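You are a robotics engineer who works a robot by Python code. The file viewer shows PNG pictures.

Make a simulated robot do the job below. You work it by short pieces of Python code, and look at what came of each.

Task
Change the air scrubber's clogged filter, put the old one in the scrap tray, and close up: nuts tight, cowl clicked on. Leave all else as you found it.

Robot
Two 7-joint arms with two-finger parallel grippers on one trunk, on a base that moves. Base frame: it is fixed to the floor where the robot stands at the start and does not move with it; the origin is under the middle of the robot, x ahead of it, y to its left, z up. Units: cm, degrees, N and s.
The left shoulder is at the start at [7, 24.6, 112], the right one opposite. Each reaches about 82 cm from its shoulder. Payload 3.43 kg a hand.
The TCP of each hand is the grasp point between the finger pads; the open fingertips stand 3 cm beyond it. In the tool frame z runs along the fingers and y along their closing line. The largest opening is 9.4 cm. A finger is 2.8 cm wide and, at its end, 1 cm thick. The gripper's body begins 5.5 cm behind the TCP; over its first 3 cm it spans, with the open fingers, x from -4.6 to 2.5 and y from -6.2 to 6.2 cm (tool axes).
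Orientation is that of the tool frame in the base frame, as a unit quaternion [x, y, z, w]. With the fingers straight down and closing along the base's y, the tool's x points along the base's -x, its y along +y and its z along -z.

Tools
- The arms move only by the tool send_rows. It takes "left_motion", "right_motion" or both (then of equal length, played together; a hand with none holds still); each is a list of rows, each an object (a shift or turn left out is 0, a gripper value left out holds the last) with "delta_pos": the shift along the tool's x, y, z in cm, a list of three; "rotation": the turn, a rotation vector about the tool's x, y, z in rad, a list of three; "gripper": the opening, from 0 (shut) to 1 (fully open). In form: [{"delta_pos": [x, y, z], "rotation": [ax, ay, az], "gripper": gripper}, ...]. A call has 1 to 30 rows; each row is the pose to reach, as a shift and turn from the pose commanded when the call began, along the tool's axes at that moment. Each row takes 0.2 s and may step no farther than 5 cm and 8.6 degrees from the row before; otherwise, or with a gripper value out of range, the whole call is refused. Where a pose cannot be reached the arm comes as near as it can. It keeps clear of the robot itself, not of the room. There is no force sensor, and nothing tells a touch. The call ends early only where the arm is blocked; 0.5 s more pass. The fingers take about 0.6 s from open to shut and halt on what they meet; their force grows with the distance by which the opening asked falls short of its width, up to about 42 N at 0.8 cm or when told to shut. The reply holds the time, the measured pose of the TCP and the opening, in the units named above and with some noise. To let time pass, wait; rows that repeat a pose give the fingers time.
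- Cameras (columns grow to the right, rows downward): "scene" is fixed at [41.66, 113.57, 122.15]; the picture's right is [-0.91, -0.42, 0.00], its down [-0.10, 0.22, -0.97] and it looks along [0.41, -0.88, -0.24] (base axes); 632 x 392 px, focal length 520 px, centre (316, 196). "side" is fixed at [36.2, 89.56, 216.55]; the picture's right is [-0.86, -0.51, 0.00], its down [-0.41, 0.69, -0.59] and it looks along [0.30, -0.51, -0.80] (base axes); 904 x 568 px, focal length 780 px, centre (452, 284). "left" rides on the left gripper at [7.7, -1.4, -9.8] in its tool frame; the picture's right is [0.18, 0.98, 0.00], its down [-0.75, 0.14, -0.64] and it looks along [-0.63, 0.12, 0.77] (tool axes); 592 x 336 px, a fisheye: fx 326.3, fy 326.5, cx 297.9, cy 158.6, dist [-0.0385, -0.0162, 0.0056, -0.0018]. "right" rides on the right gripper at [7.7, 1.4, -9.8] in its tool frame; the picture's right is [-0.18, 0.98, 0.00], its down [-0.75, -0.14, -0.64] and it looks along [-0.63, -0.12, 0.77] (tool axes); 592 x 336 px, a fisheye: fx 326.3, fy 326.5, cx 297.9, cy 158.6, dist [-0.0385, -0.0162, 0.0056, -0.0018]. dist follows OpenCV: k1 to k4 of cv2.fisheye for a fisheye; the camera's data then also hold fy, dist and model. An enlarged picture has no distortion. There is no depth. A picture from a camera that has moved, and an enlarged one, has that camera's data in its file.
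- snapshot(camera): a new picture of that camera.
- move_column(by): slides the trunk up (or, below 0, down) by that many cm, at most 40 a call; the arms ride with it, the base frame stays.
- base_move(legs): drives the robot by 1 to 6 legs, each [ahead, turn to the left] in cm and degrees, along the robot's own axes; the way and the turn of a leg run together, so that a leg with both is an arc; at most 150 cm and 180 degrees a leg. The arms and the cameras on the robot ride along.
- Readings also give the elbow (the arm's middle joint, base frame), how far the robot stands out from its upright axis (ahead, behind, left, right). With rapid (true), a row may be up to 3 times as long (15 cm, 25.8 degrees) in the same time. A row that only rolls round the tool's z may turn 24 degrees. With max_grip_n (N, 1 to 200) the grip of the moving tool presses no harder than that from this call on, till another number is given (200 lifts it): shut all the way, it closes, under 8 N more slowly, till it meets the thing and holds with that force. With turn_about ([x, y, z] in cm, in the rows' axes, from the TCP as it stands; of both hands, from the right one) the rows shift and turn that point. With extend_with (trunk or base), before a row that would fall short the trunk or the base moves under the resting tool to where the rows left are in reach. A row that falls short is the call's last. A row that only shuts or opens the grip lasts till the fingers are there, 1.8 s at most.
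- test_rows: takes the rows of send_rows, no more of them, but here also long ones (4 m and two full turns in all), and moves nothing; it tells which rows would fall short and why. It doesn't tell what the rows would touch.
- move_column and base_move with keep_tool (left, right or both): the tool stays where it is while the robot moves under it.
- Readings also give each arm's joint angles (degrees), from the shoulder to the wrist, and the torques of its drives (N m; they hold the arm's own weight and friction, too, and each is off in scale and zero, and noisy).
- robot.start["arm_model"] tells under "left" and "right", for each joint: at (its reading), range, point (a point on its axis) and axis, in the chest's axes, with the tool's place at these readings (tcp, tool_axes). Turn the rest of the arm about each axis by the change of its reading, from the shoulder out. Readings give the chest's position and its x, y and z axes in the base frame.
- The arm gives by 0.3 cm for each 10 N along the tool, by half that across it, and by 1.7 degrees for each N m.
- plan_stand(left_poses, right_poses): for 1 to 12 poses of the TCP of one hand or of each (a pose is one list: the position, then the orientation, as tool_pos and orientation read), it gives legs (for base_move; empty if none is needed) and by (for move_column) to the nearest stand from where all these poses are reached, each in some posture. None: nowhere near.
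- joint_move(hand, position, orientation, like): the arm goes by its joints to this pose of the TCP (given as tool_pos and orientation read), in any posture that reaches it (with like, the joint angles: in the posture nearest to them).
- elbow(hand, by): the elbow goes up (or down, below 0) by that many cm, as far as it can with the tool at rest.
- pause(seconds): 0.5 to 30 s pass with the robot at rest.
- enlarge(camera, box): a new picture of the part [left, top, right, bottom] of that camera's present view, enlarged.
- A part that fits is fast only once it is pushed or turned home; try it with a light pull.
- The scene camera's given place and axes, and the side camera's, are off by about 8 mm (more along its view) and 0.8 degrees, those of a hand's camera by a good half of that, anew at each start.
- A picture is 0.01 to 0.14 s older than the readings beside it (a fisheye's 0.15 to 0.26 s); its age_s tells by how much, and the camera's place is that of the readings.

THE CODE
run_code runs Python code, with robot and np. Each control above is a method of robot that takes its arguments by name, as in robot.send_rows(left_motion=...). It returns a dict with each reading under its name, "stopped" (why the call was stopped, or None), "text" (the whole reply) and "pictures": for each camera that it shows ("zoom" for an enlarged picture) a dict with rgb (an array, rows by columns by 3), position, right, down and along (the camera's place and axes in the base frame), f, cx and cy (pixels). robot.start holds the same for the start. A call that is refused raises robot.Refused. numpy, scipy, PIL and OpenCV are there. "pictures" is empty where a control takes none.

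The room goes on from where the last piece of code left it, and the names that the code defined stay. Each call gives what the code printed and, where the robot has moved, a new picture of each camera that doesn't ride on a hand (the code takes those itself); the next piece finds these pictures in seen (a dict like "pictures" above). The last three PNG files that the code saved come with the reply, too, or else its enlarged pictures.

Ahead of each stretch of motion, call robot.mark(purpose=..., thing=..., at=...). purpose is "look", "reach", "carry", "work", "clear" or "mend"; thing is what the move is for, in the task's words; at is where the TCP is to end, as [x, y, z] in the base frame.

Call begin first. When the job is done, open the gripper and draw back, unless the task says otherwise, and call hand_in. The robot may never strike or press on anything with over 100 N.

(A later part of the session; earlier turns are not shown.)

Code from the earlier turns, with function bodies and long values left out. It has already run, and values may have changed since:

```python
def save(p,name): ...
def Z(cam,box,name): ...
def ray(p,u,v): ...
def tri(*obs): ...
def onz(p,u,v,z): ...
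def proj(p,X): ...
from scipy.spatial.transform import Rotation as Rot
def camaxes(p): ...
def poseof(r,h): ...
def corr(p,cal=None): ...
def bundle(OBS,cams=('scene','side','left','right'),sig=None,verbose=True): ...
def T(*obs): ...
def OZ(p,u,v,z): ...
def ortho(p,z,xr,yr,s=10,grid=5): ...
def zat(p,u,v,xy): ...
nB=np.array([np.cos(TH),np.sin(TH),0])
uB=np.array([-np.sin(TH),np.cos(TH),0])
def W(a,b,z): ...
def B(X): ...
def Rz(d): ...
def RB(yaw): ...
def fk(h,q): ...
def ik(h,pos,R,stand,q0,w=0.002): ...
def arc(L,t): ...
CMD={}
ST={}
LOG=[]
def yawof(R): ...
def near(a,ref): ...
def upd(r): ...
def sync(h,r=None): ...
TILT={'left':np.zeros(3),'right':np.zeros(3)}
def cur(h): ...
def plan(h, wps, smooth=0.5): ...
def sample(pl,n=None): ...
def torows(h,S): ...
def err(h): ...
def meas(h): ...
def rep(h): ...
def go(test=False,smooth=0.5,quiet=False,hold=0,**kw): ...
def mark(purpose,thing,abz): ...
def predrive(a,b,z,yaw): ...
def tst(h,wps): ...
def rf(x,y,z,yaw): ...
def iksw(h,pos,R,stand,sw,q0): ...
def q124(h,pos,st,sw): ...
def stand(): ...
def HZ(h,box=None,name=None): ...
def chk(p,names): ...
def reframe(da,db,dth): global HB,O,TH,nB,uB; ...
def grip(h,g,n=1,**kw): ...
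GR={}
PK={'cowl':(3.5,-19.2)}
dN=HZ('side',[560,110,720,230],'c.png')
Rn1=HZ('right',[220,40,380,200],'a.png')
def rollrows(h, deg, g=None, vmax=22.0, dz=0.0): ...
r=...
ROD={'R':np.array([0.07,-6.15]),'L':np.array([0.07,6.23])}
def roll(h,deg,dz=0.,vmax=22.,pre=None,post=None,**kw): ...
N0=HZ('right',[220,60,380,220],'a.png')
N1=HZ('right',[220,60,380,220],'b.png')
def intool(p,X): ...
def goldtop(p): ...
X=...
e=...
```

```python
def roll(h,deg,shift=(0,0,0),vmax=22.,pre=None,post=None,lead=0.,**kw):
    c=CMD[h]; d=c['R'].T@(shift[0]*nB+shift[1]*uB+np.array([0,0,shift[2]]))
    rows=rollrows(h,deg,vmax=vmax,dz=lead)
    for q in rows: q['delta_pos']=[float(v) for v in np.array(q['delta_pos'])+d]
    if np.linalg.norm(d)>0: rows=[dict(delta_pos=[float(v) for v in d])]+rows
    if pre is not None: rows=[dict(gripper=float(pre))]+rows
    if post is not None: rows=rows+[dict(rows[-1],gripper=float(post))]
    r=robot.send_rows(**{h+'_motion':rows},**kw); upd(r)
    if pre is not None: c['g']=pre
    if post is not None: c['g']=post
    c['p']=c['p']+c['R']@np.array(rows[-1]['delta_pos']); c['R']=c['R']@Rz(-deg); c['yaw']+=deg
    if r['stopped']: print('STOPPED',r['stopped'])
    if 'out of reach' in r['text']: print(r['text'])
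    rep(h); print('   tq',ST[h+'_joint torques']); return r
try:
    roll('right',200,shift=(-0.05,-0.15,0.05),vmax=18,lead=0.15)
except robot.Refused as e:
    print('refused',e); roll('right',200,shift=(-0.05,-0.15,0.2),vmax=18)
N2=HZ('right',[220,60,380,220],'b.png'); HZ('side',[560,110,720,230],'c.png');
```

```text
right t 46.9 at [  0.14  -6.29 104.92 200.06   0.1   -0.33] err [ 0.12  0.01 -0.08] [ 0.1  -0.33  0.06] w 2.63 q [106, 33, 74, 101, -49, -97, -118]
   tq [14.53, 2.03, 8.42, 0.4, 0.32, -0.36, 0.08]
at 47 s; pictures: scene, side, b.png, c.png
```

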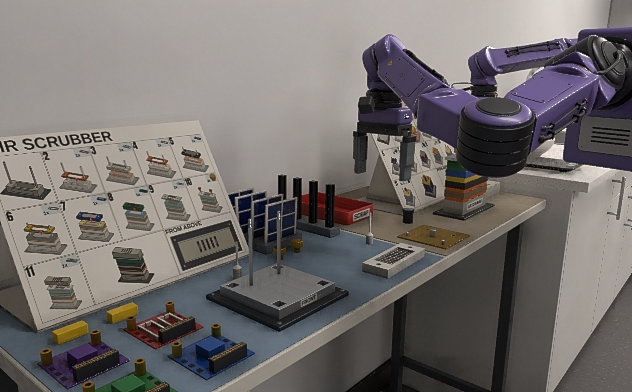

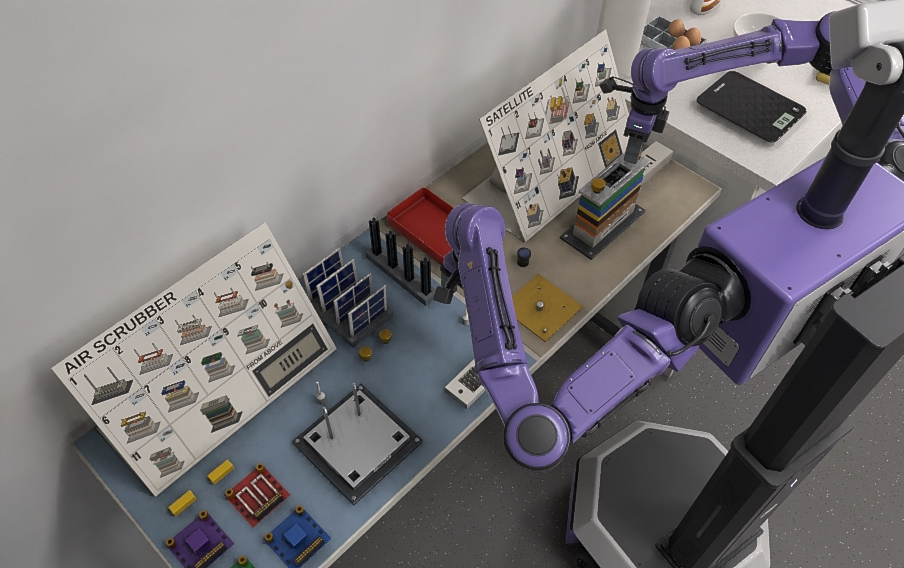

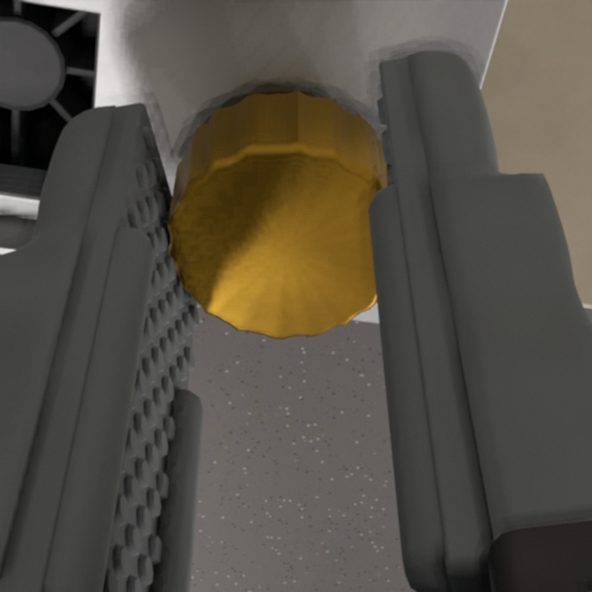

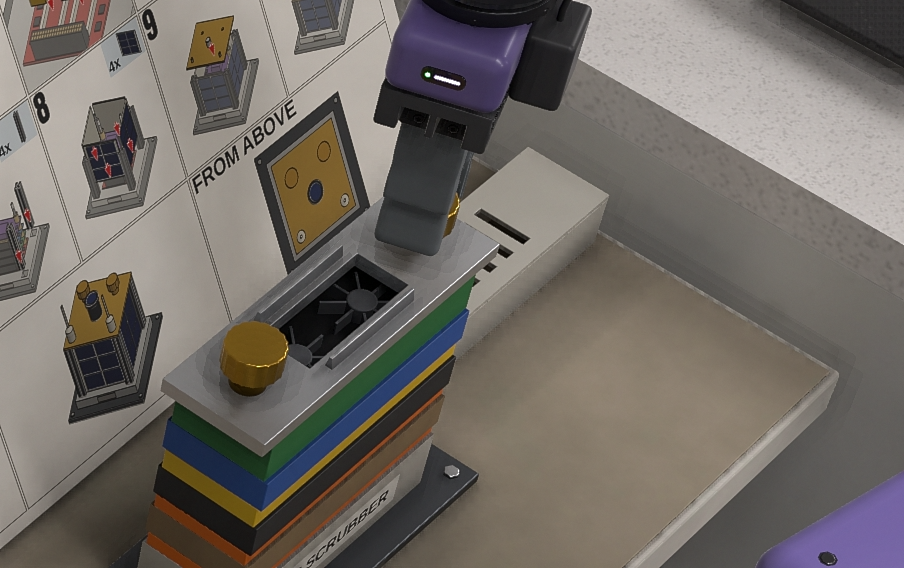

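```python
roll('right',55,shift=(0,0,0),vmax=15,lead=0.3)
N3=HZ('right',[220,60,380,220],'b.png'); HZ('side',[590,120,690,190],'c.png');
```

```text
right t 48.4 at [ -0.01  -6.15 105.04 254.77   0.56  -0.25] err [-0.03  0.15 -0.26] [ 0.57 -0.25 -0.23] w 2.63 q [97, 35, 85, 101, -51, -105, -167]
   tq [18.61, 4.13, 11.1, -0.73, -0.78, -1.08, 0.04]
at 48 s; pictures: scene, side, b.png, c.png
```

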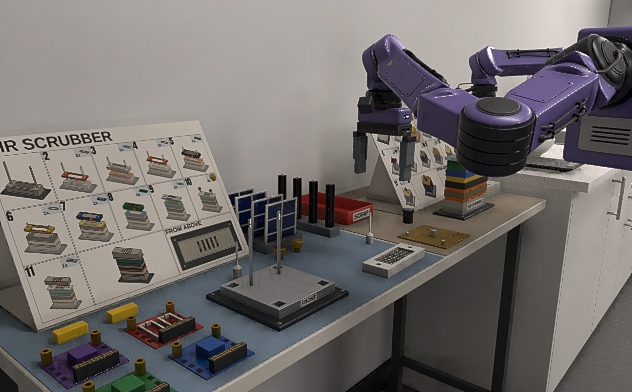

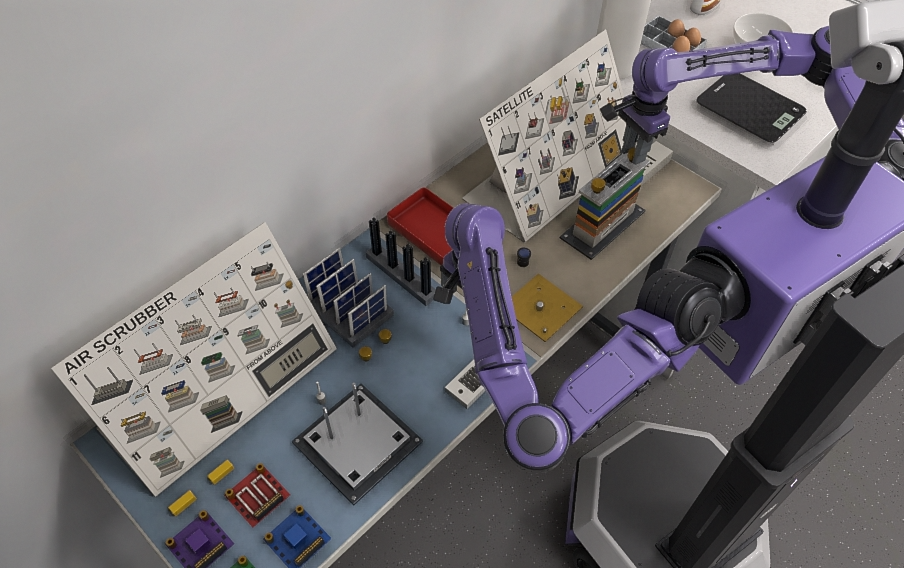

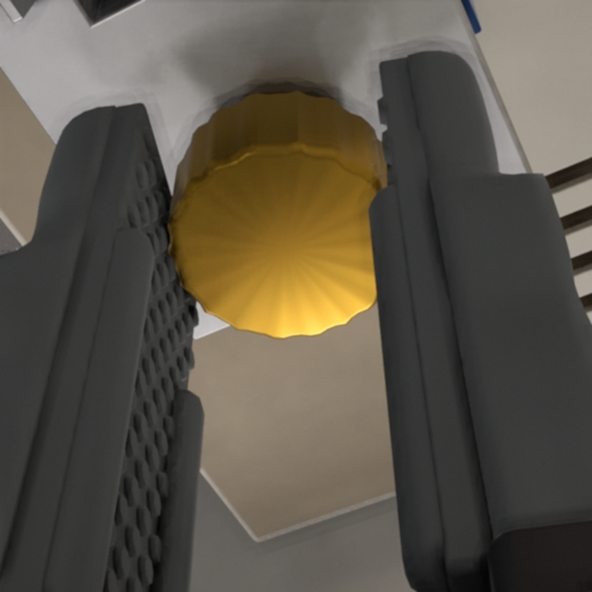

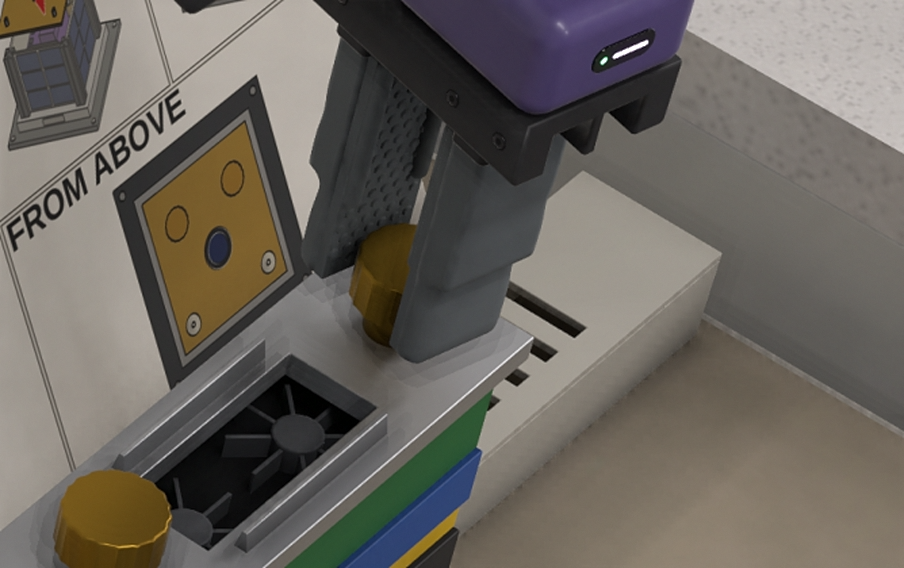

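```python
ROD['R']=np.array([0.0,-6.29]); ROD['L']=np.array([0.0,6.1])
TURN={'R':390}
def recenter(h,a,b,z): c=cur(h); return (a-c[0],b-c[1],z-c[2])
roll('right',-390,shift=recenter('right',*ROD['R'],104.95),pre=0.46,vmax=23)
N4=HZ('right',[220,60,380,220],'a.png')
grip('right',0)
roll('right',195,lead=0.2,vmax=20)
```

```text
right t 53.5 at [   0.     -6.28  104.91 -135.05    0.27   -0.24] err [ 0.    0.01 -0.04] [ 0.27 -0.24 -0.05] w 4.34 q [150, -15, 15, 101, 22, -54, 152]
   tq [12.9, 5.28, -0.74, -5.13, -0.13, 0.03, 0.11]
right t 54.1 at [   0.06   -6.36  104.87 -134.94    0.27   -0.24] err [ 0.06 -0.07 -0.08] [ 0.27 -0.24  0.06] w 2.61 q [150, -15, 15, 101, 22, -54, 152]
   tq [12.73, 5.17, -0.31, -4.97, 0.04, -0.12, 0.14]
right t 57.0 at [ -0.09  -6.5  104.99  60.36   0.     0.  ] err [-0.09 -0.21 -0.16] [0.   0.   0.36] w 2.61 q [128, 22, 48, 101, -36, -74, 6]
   tq [16.61, 2.4, 9.22, -4.74, -0.37, 0.86, 0.05]
at 57 s; pictures: scene, side, a.png
```

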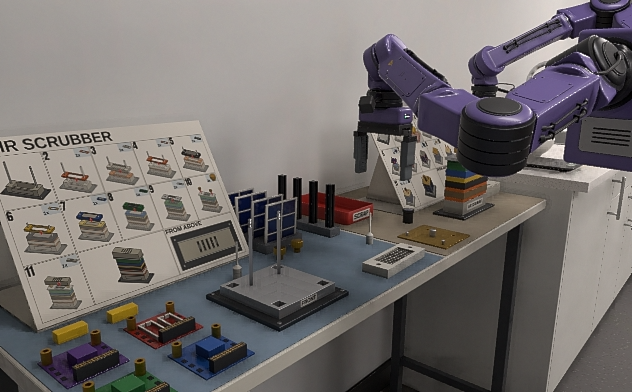

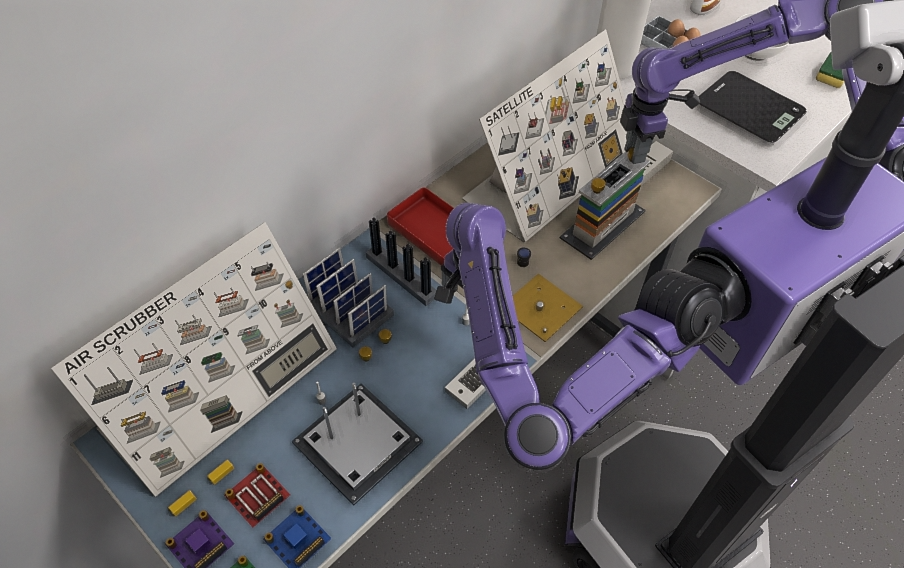

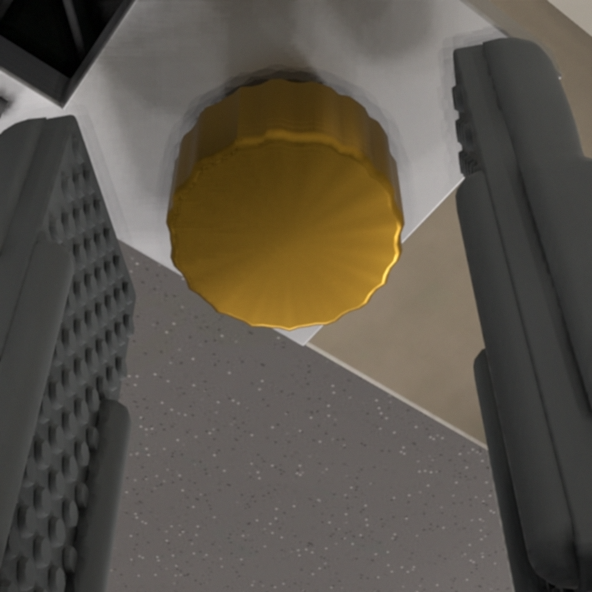

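```python
roll('right',195,lead=0.2,vmax=20); TURN['R']=780
N5=HZ('right',[220,60,380,220],'b.png'); HZ('side',[590,120,690,190],'c.png');
```

```text
right t 59.7 at [ -0.03  -6.21 105.08 255.28   0.     0.  ] err [-0.03  0.08 -0.27] [0.   0.   0.28] w 2.61 q [99, 34, 84, 101, -50, -106, -168]
   tq [19.37, 2.44, 12.89, -0.9, -0.7, -0.33, 0.11]
at 60 s; pictures: scene, side, b.png, c.png
```

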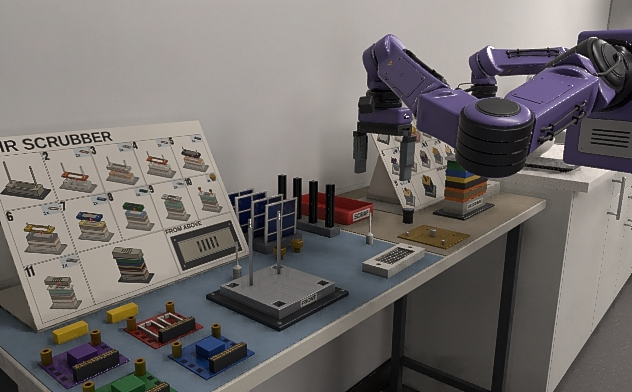

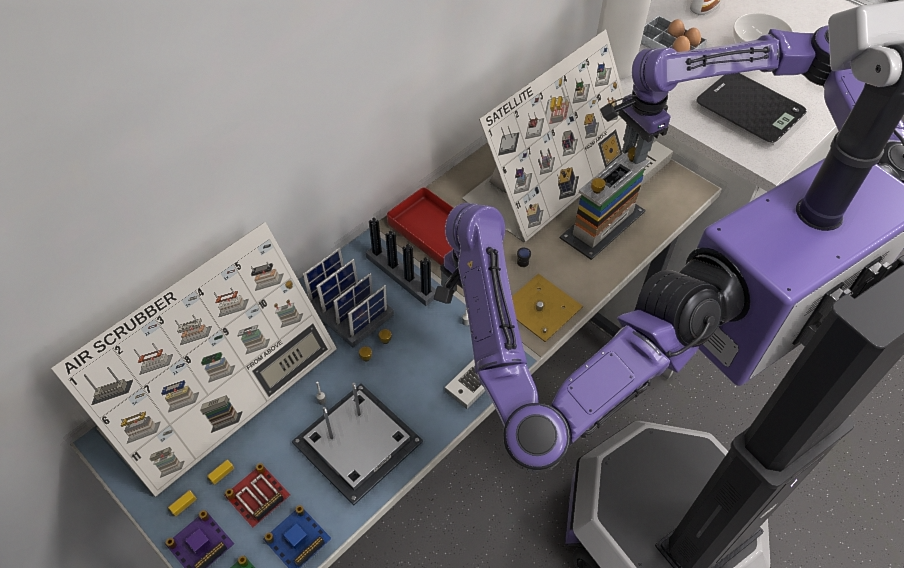

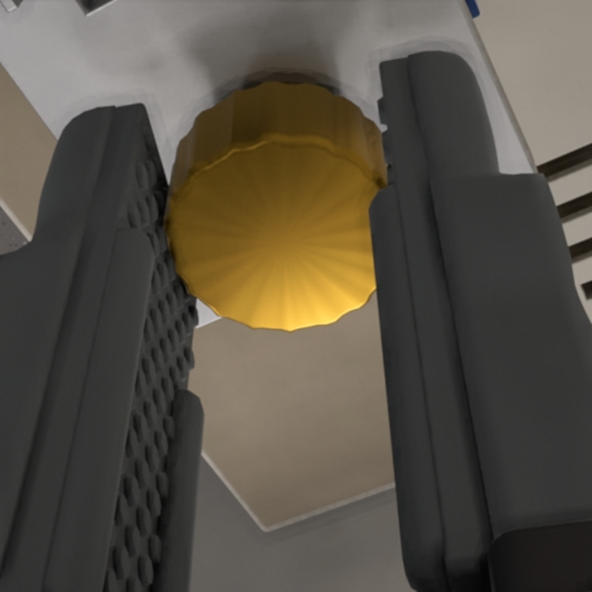

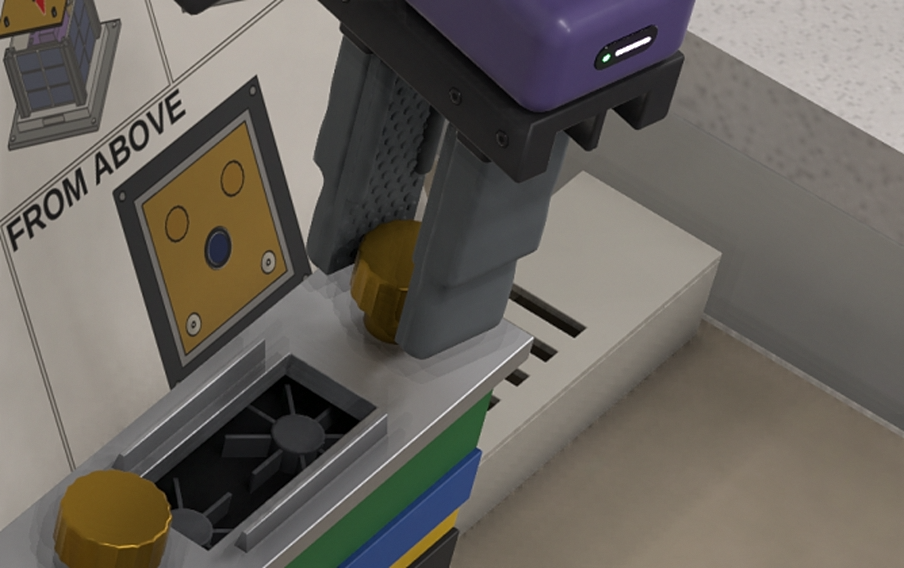

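```python
def stroke(h,key,z,lead=0.45):
    roll(h,-390,shift=recenter(h,*ROD[key],z),pre=0.46,post=0,vmax=23)
    roll(h,390,lead=lead,vmax=20); TURN[key]+=390
ROD['R']=np.array([0.0,-6.33])
stroke('right','R',105.1)
N6=HZ('right',[220,60,380,220],'b.png'); HZ('side',[590,120,690,190],'c.png');
```

```text
right t 65.5 at [  -0.09   -6.46  104.89 -135.16    0.21   -0.14] err [-0.09 -0.13 -0.21] [ 0.21 -0.14 -0.16] w 2.62 q [150, -14, 15, 101, 21, -54, 153]
   tq [13.5, 5.11, -0.3, -4.82, -0.02, 0.12, 0.13]
right t 70.3 at [ -0.04  -6.35 105.09 254.93   0.16   0.16] err [-0.04 -0.02 -0.46] [ 0.16  0.16 -0.07] w 2.61 q [97, 35, 85, 101, -50, -107, -167]
   tq [19.26, 2.68, 12.18, -1.36, -1.04, -0.73, 0.07]
at 70 s; pictures: scene, side, b.png, c.png
```

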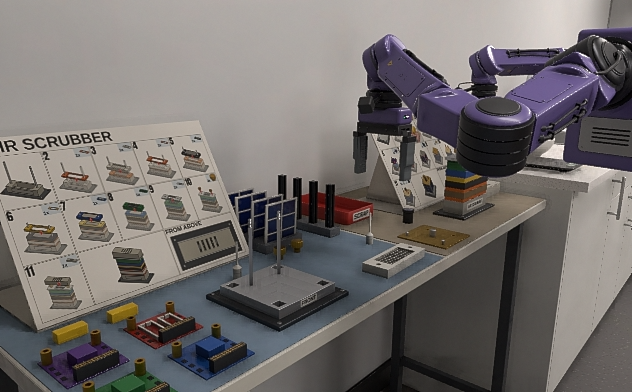

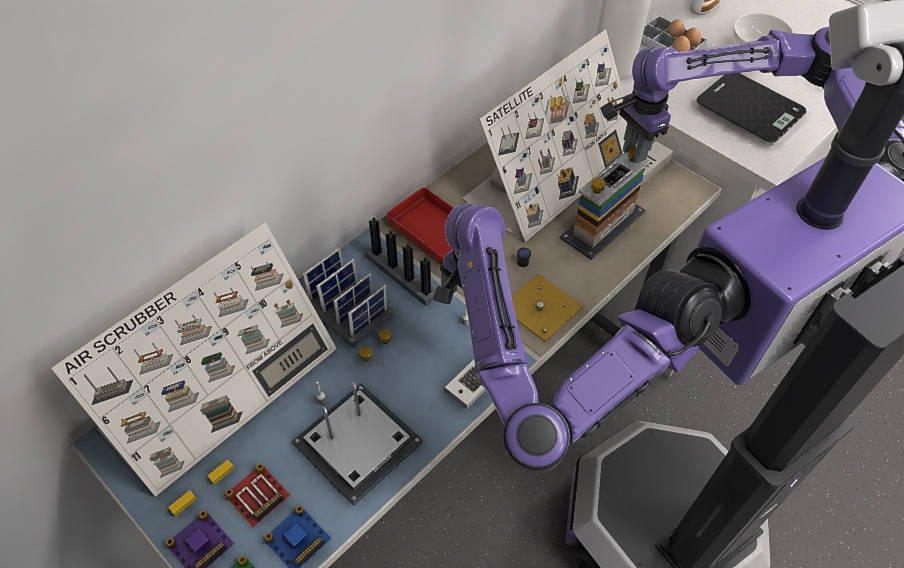

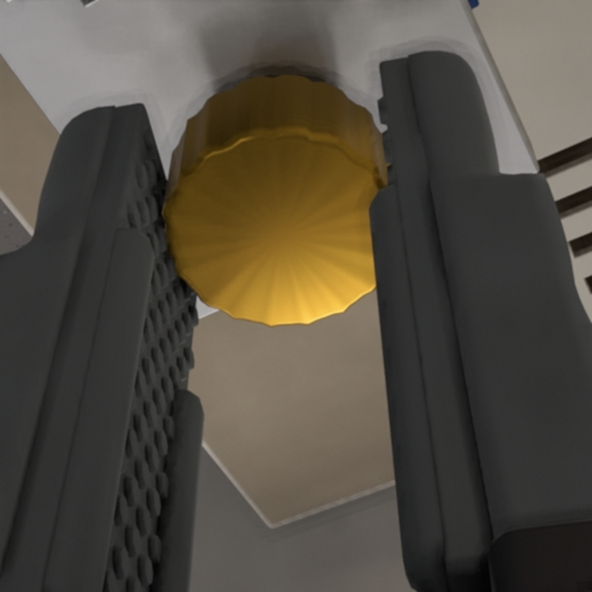

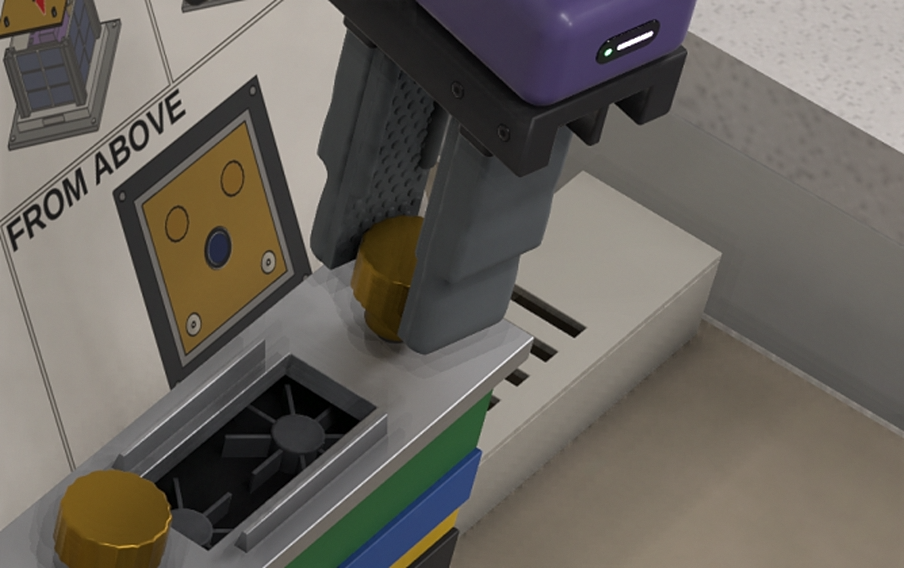

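```python
for p,uv in [(N3,(257,541)),(N5,(267,530)),(N6,(272,527))]: print(B(OZ(p,*uv,85.05)), B(p['tcp']))
for p,uv in [(N0,(312,357)),(N4,(304,346))]: print(B(OZ(p,*uv,100.75)), B(p['tcp']))
for L in LOG[-10:]: print(L['time_s'],L['chest position'],L['robot x, y, heading'],B(L['left_tool_pos']))
```

```text
[-12.284 -29.275  85.05 ] [ -0.008  -6.148 105.04 ]
[-11.493 -29.551  85.05 ] [ -0.034  -6.206 105.08 ]
[-11.628 -29.626  85.05 ] [ -0.039  -6.352 105.09 ]
[ -2.848  -8.717 100.75 ] [  0.13   -6.124 104.9  ]
[ -3.008  -8.654 100.75 ] [  0.004  -6.279 104.91 ]
40.3 [22.62, -5.14, 121.93] [22.1, -5.23, -26.0] [ -2.662  46.698 104.96 ]
43.3 [22.36, -5.15, 121.85] [22.1, -5.23, -26.1] [ -2.892  46.671 105.07 ]
46.9 [22.7, -5.09, 122.13] [22.1, -5.23, -26.0] [ -2.596  46.807 104.91 ]
48.4 [22.71, -5.05, 122.17] [22.09, -5.23, -26.0] [ -2.606  46.846 104.9  ]
53.5 [22.69, -4.95, 121.97] [22.1, -5.23, -26.1] [ -2.613  46.751 104.94 ]
54.1 [22.69, -4.97, 121.97] [22.1, -5.23, -26.1] [ -2.511  46.756 104.96 ]
57.0 [22.57, -5.07, 122.02] [22.1, -5.23, -26.1] [ -2.718  46.715 104.94 ]
59.7 [22.58, -5.03, 121.67] [22.1, -5.23, -26.1] [ -2.599  46.775 104.98 ]
65.5 [22.55, -5.14, 121.98] [22.1, -5.23, -26.1] [ -2.642  46.785 104.99 ]
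70.3 [22.78, -4.96, 121.97] [22.1, -5.23, -26.1] [ -2.621  46.821 104.97 ]
at 70 s; pictures: none, as the robot has not moved
```

```python
ROD['R']=np.array([0.0,-6.28])
stroke('right','R',105.3,lead=0.4)
N7=HZ('right',[220,60,380,220],'b.png'); HZ('side',[590,120,690,190],'c.png');
```

```text
right t 75.9 at [   0.02   -6.36  105.26 -135.05    0.26    0.01] err [ 0.02 -0.08 -0.04] [ 0.26  0.01 -0.05] w 2.61 q [150, -14, 16, 101, 20, -55, 154]
   tq [12.77, 5.23, 0.05, -4.73, 0.16, -0.16, 0.17]
right t 80.8 at [ -0.    -6.34 105.5  255.18   0.24  -0.08] err [-0.   -0.06 -0.2 ] [ 0.24 -0.08  0.18] w 2.61 q [97, 34, 86, 101, -50, -108, -167]
   tq [15.8, 0.6, 9.58, -0.15, -0.23, -0.06, 0.06]
at 81 s; pictures: scene, side, b.png, c.png
```

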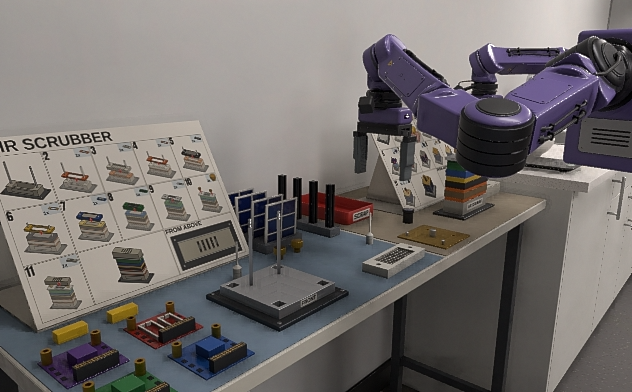

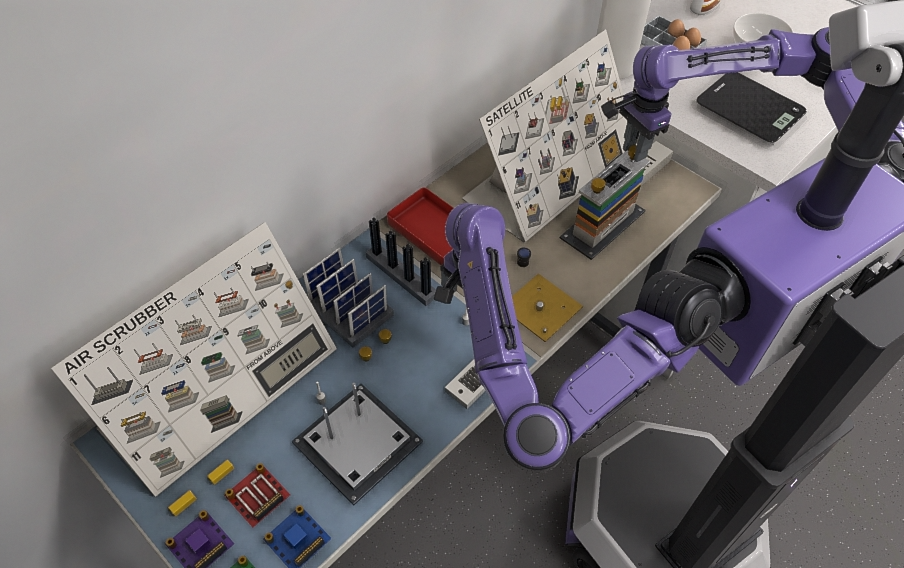

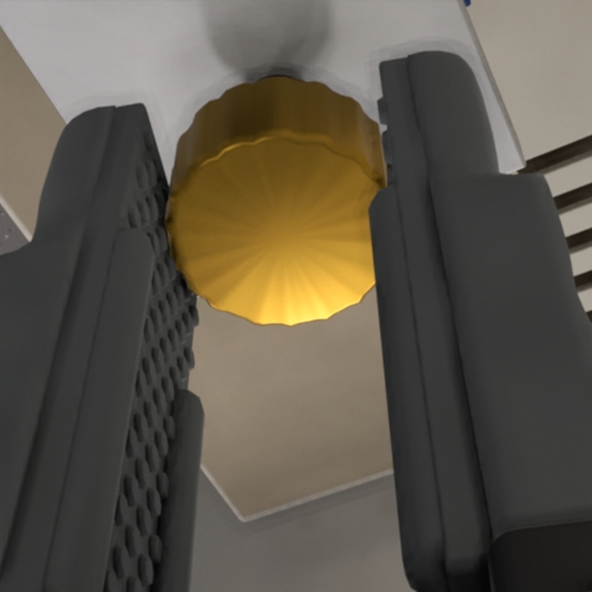

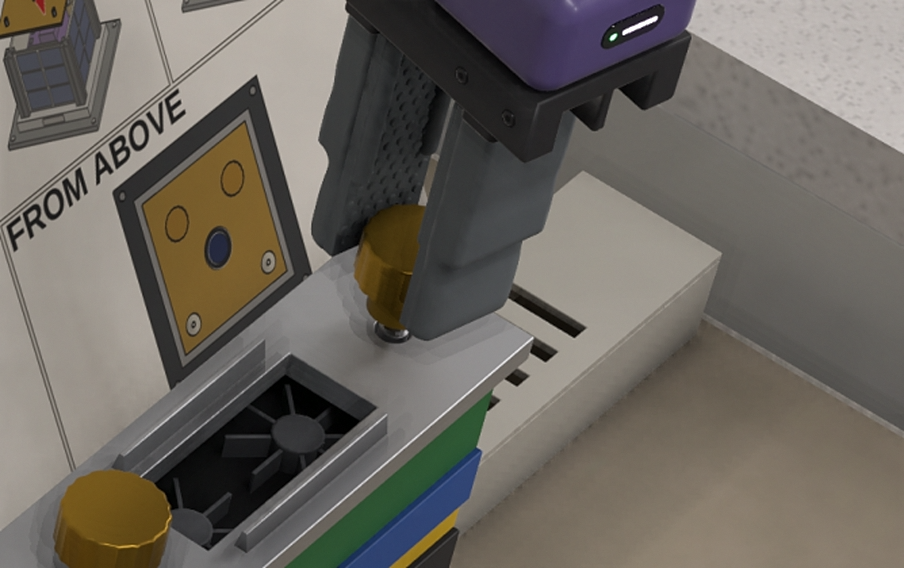

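```python
GR['nutR']=dict(meas=meas('right'),cmd=cur('right'),pic=N7)
mark('carry','right nut',(-9.5,-16,89))
go(right=[(None,None,106.3,None,None,1.5)],smooth=0.3); print('   tq',ST['right_joint torques'])
if err('right')[0][2]>-0.35:
    go(right=[(None,None,108.3,None,None,4)],hold=1); print('   tq',ST['right_joint torques'])
N8=HZ('right',[220,20,380,180],'b.png'); dR=HZ('side',[590,120,690,190],'c.png');
```

```text
right t 82.2 at [  0.03  -6.22 106.19 255.12   0.24  -0.08] err [ 0.03  0.06 -0.11] [ 0.24 -0.08  0.12] w 2.61 q [98, 34, 86, 101, -48, -108, -166]
   tq [16.03, 0.53, 9.65, 0.26, -0.09, 0.07, 0.1]
right t 83.6 at [ -0.02  -6.25 108.25 255.12   0.24  -0.08] err [-0.02  0.03 -0.05] [ 0.24 -0.08  0.12] w 2.61 q [101, 34, 86, 100, -45, -110, -166]
   tq [16.37, 0.47, 9.55, -0.15, -0.04, 0.02, 0.11]
at 84 s; pictures: scene, side, b.png, c.png
```

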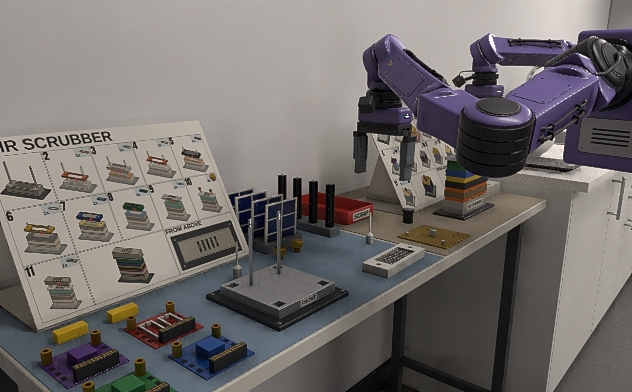

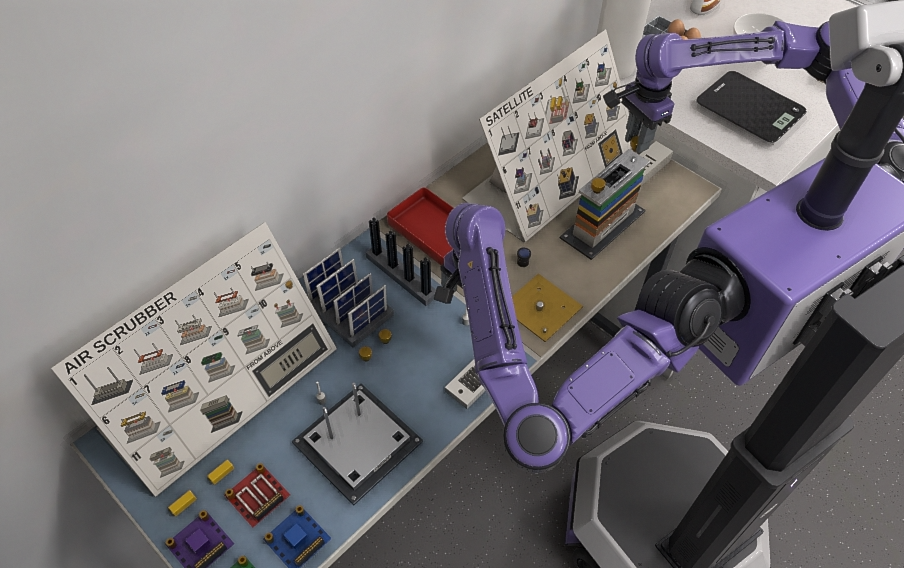

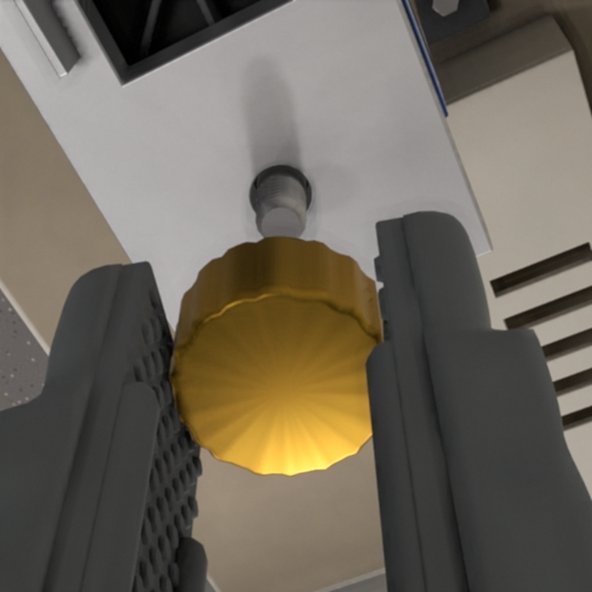

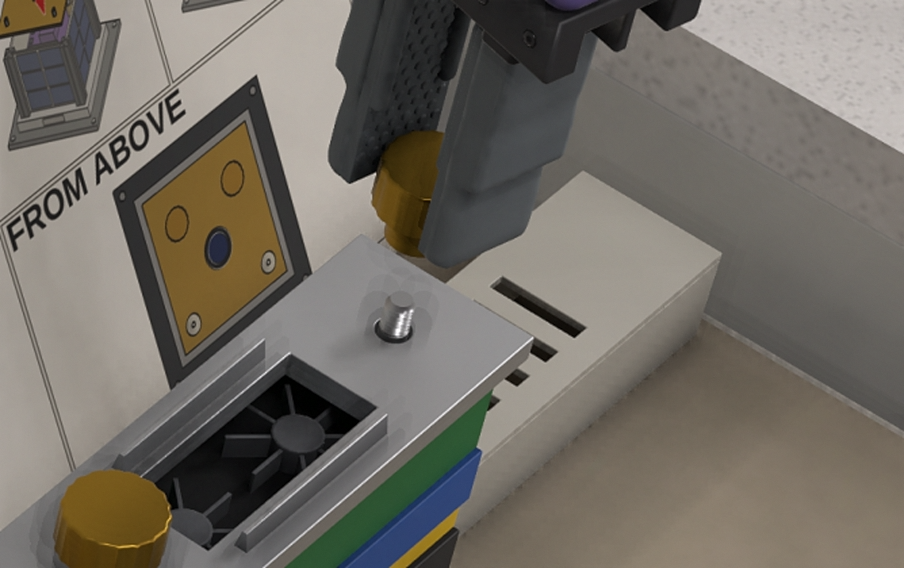

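```python
print('rod tip',[ (B(x),e) for x,e in [T((N8,281,222),(dR,400,301))]],'hole',B(OZ(N8,281,194,100.75)),B(OZ(dR,394,329,100.75)), 'hole dia',62/N8['f']*((W(0,-6.2,100.75)-N8['position'])@N8['along']),'rod',50/N8['f']*((W(0,-6.2,101.5)-N8['position'])@N8['along']))
wp=[(-8.5,-22,108,160,None,12,42),(-8.5,-22,91.5,60,None,12,42),(-8.5,-22,89.5,60,None,3)]
r=go(test=True,right=wp)
if 'every row' in r['text']:
    go(right=wp,smooth=0.6); print('   tq',ST['right_joint torques'])
    go(right=[(None,None,89.0,None,None,1.5)],smooth=0.3,hold=1); print('   tq',ST['right_joint torques'])
HZ('right',[220,60,380,220],'b.png'); HZ('side',[630,130,730,200],'c.png');
```

```text
rod tip [(array([  0.036,  -6.405, 101.82 ]), [0.14, 0.14])] hole [ -0.063  -6.543 100.75 ] [  0.094  -6.349 100.75 ] hole dia 1.0299860890747152 rod 0.8043634136051095
30 rows; right hand would fall short: row 24, 25, 26, 27, 28, 29, 30 (row 24: joint 3, 7 at its end (1 is at the shoulder); short by 0.8 cm and 179.0 degrees; another posture of the arm reaches the last pose; with extend_with the robot looks for a place from which the rows are in reach)
at 84 s; pictures: scene, side, b.png, c.png
```

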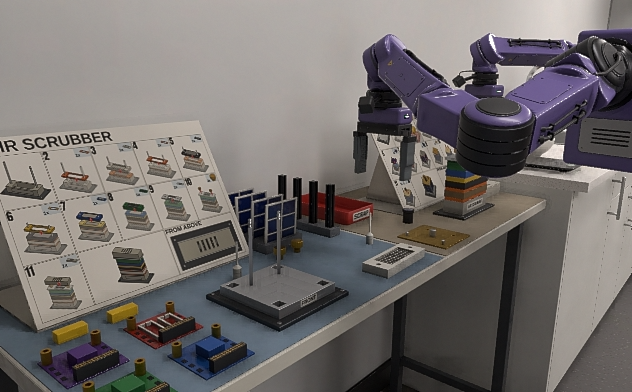

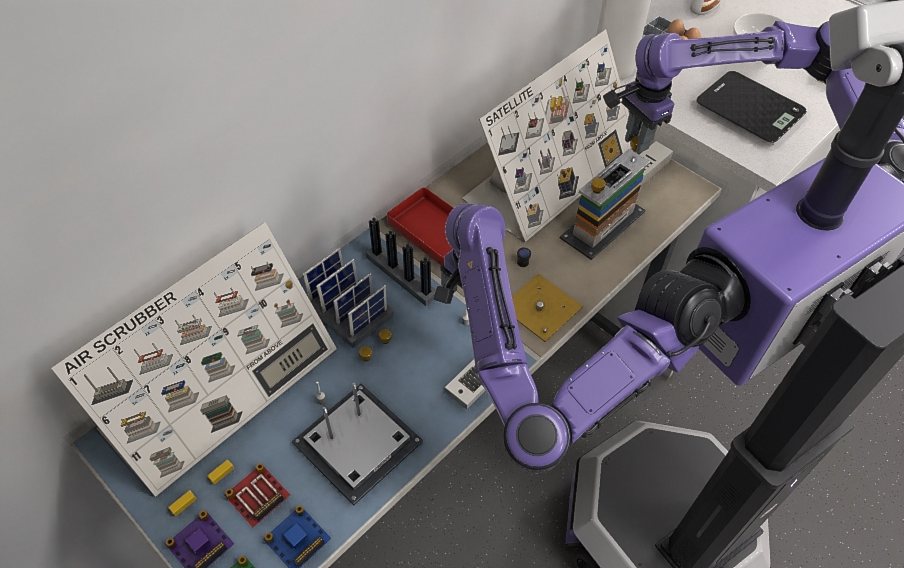

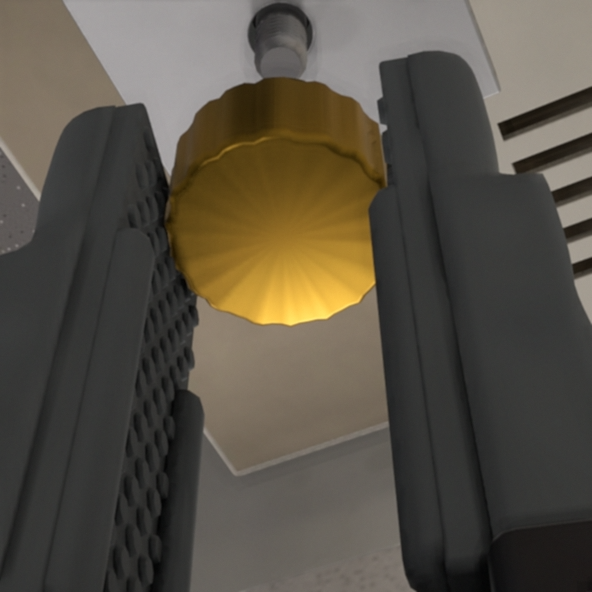

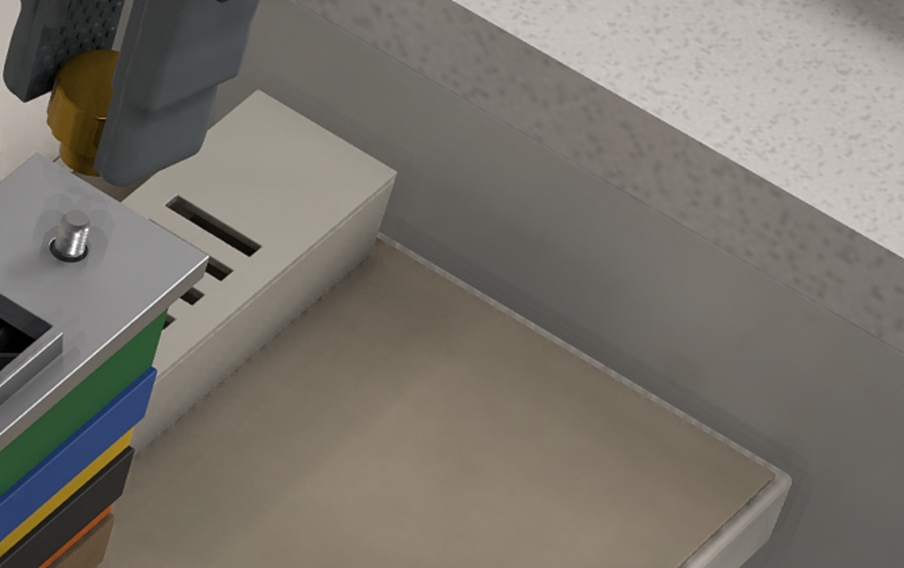

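```python
def torows(h,S):
    c=CMD[h]; rows=[]; E=Rot.from_matrix(c['R']@RB(c['yaw']).T).as_rotvec(); n=len(S); prev=np.zeros(3)
    for i,s in enumerate(S):
        k=min(1,(i+1)/min(n,5)); R=Rot.from_rotvec(E*(1-k)+TILT[h]*k).as_matrix()@RB(s[3]); p=W(*s[:3])
        rv=Rot.from_matrix(c['R'].T@R).as_rotvec(); an=np.linalg.norm(rv)
        if an>1e-6:
            alt=rv*(1-2*np.pi/an)
            if np.linalg.norm(alt-prev)<np.linalg.norm(rv-prev): rv=alt
        prev=rv
        rows.append(dict(delta_pos=[float(v) for v in c['R'].T@(p-c['p'])],rotation=[float(v) for v in rv],gripper=float(np.clip(s[4],0,1))))
    return rows,dict(p=p,R=R,yaw=S[-1][3],g=S[-1][4])
r=go(test=True,right=wp)
if 'every row' in r['text']:
    go(right=wp,smooth=0.6); print('   tq',ST['right_joint torques'])
    go(right=[(None,None,89.0,None,None,1.5)],smooth=0.3,hold=1); print('   tq',ST['right_joint torques'])
HZ('right',[220,60,380,220],'b.png'); HZ('side',[630,130,730,200],'c.png');
```

```text
30 rows; every row is in reach
right t 89.9 at [ -8.52 -21.93  89.31  59.89   0.41   0.02] err [-0.02  0.07 -0.19] [ 0.41  0.02 -0.1 ] w 2.61 q [103, 60, 52, 114, -75, -74, 2]
   tq [12.38, -0.72, 8.18, 1.85, -0.17, 0.05, 0.15]
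right t 90.9 at [ -8.55 -21.88  89.28  60.     0.14  -0.18] err [-0.05  0.12  0.28] [ 0.14 -0.18  0.  ] w 2.61 q [102, 59, 52, 114, -75, -73, 2]
   tq [9.04, -1.21, 5.64, 1.62, -0.06, 0.48, 0.07]
at 91 s; pictures: scene, side, b.png, c.png
```

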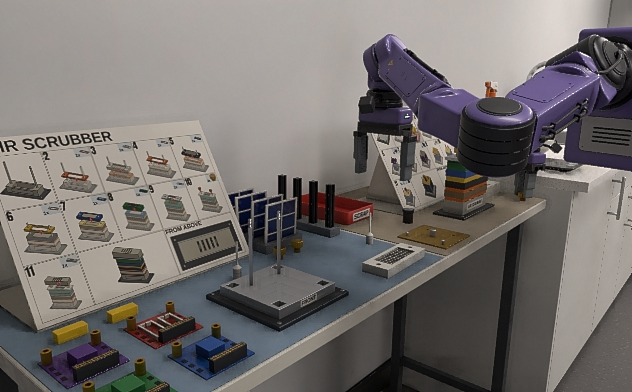

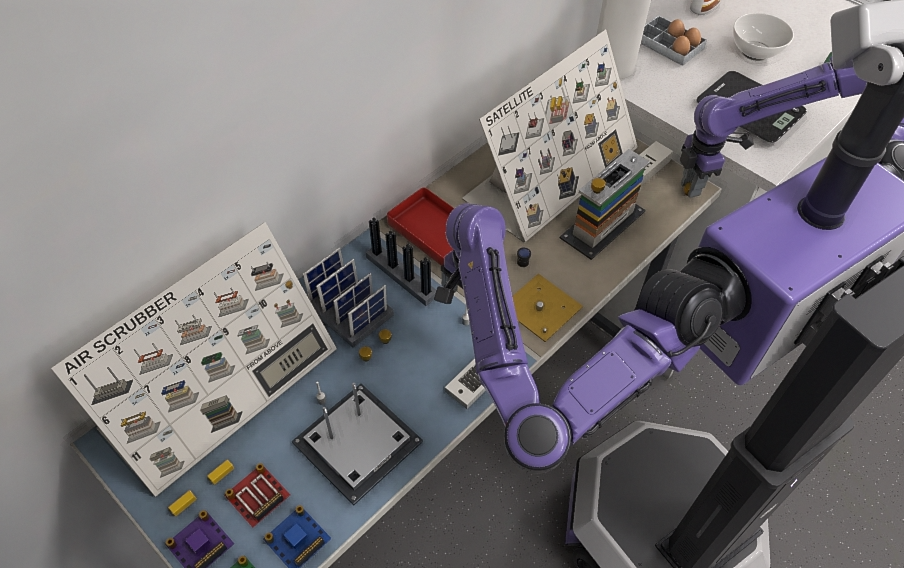

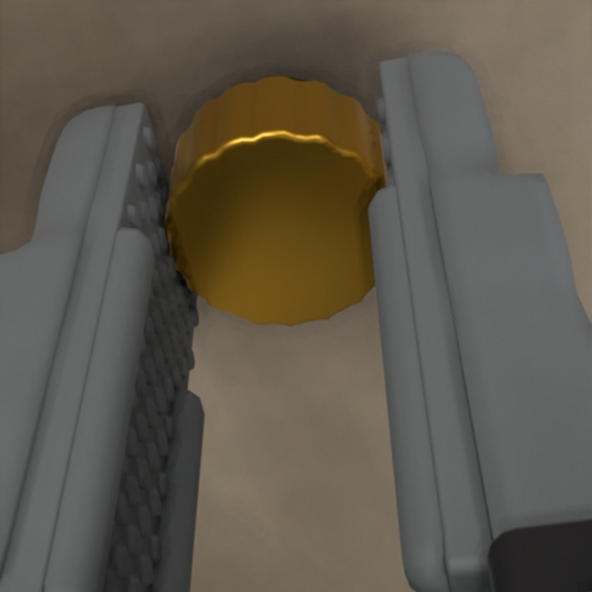

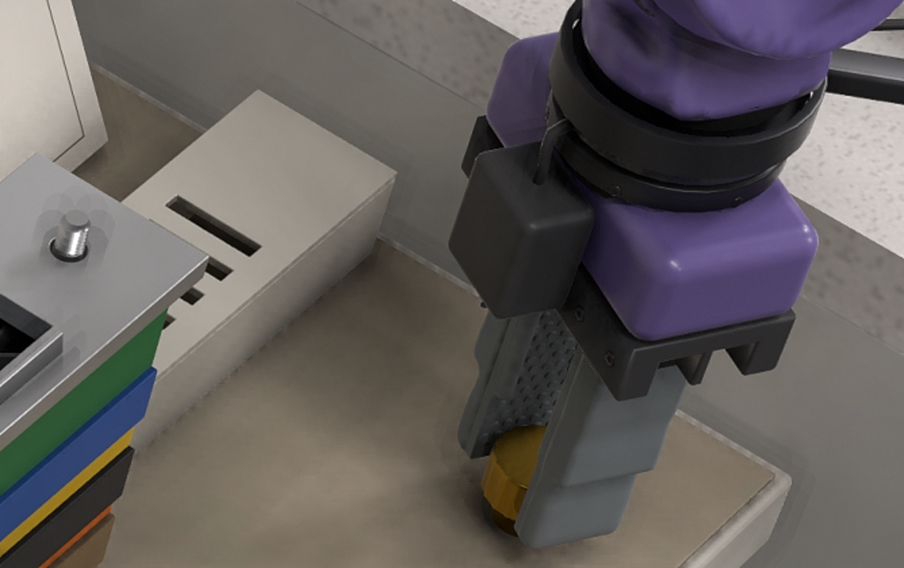

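```python
PK['nutR']=dict(meas=meas('right'),cmd=cur('right'))
mark('clear','right nut',(-8.5,-22,93))
go(right=[(None,None,89.35,None,None,2),(None,None,89.35,None,0.46,2)],smooth=0.2,hold=1)
wp=[(None,None,93,60,None,9),(-7.5,-19,108.5,-20,None,12,42),(0,6.1,108.5,-105,None,14,42)]
r=go(test=True,right=wp+[(0,6.1,104.9,-120,None,5)])
if 'every row' in r['text']:
    mark('reach','left nut',(0,6.1,104.9))
    go(right=wp,smooth=0.6,hold=1)
Rn2=HZ('right',[220,20,380,180],'b.png'); dR2=HZ('side',[560,130,720,230],'c.png');
```

```text
right t 92.2 at [ -8.43 -22.06  89.17  59.89   0.34   0.12] err [ 0.07 -0.06 -0.18] [ 0.34  0.12 -0.1 ] w 4.35 q [103, 60, 52, 114, -75, -73, 2]
28 rows; every row is in reach
right t 97.7 at [  -0.06    6.21  108.49 -104.97    0.16   -0.  ] err [-0.06  0.11 -0.01] [ 0.16 -0.    0.03] w 4.35 q [142, -7, 41, 91, -4, -67, 161]
at 98 s; pictures: scene, side, b.png, c.png
```

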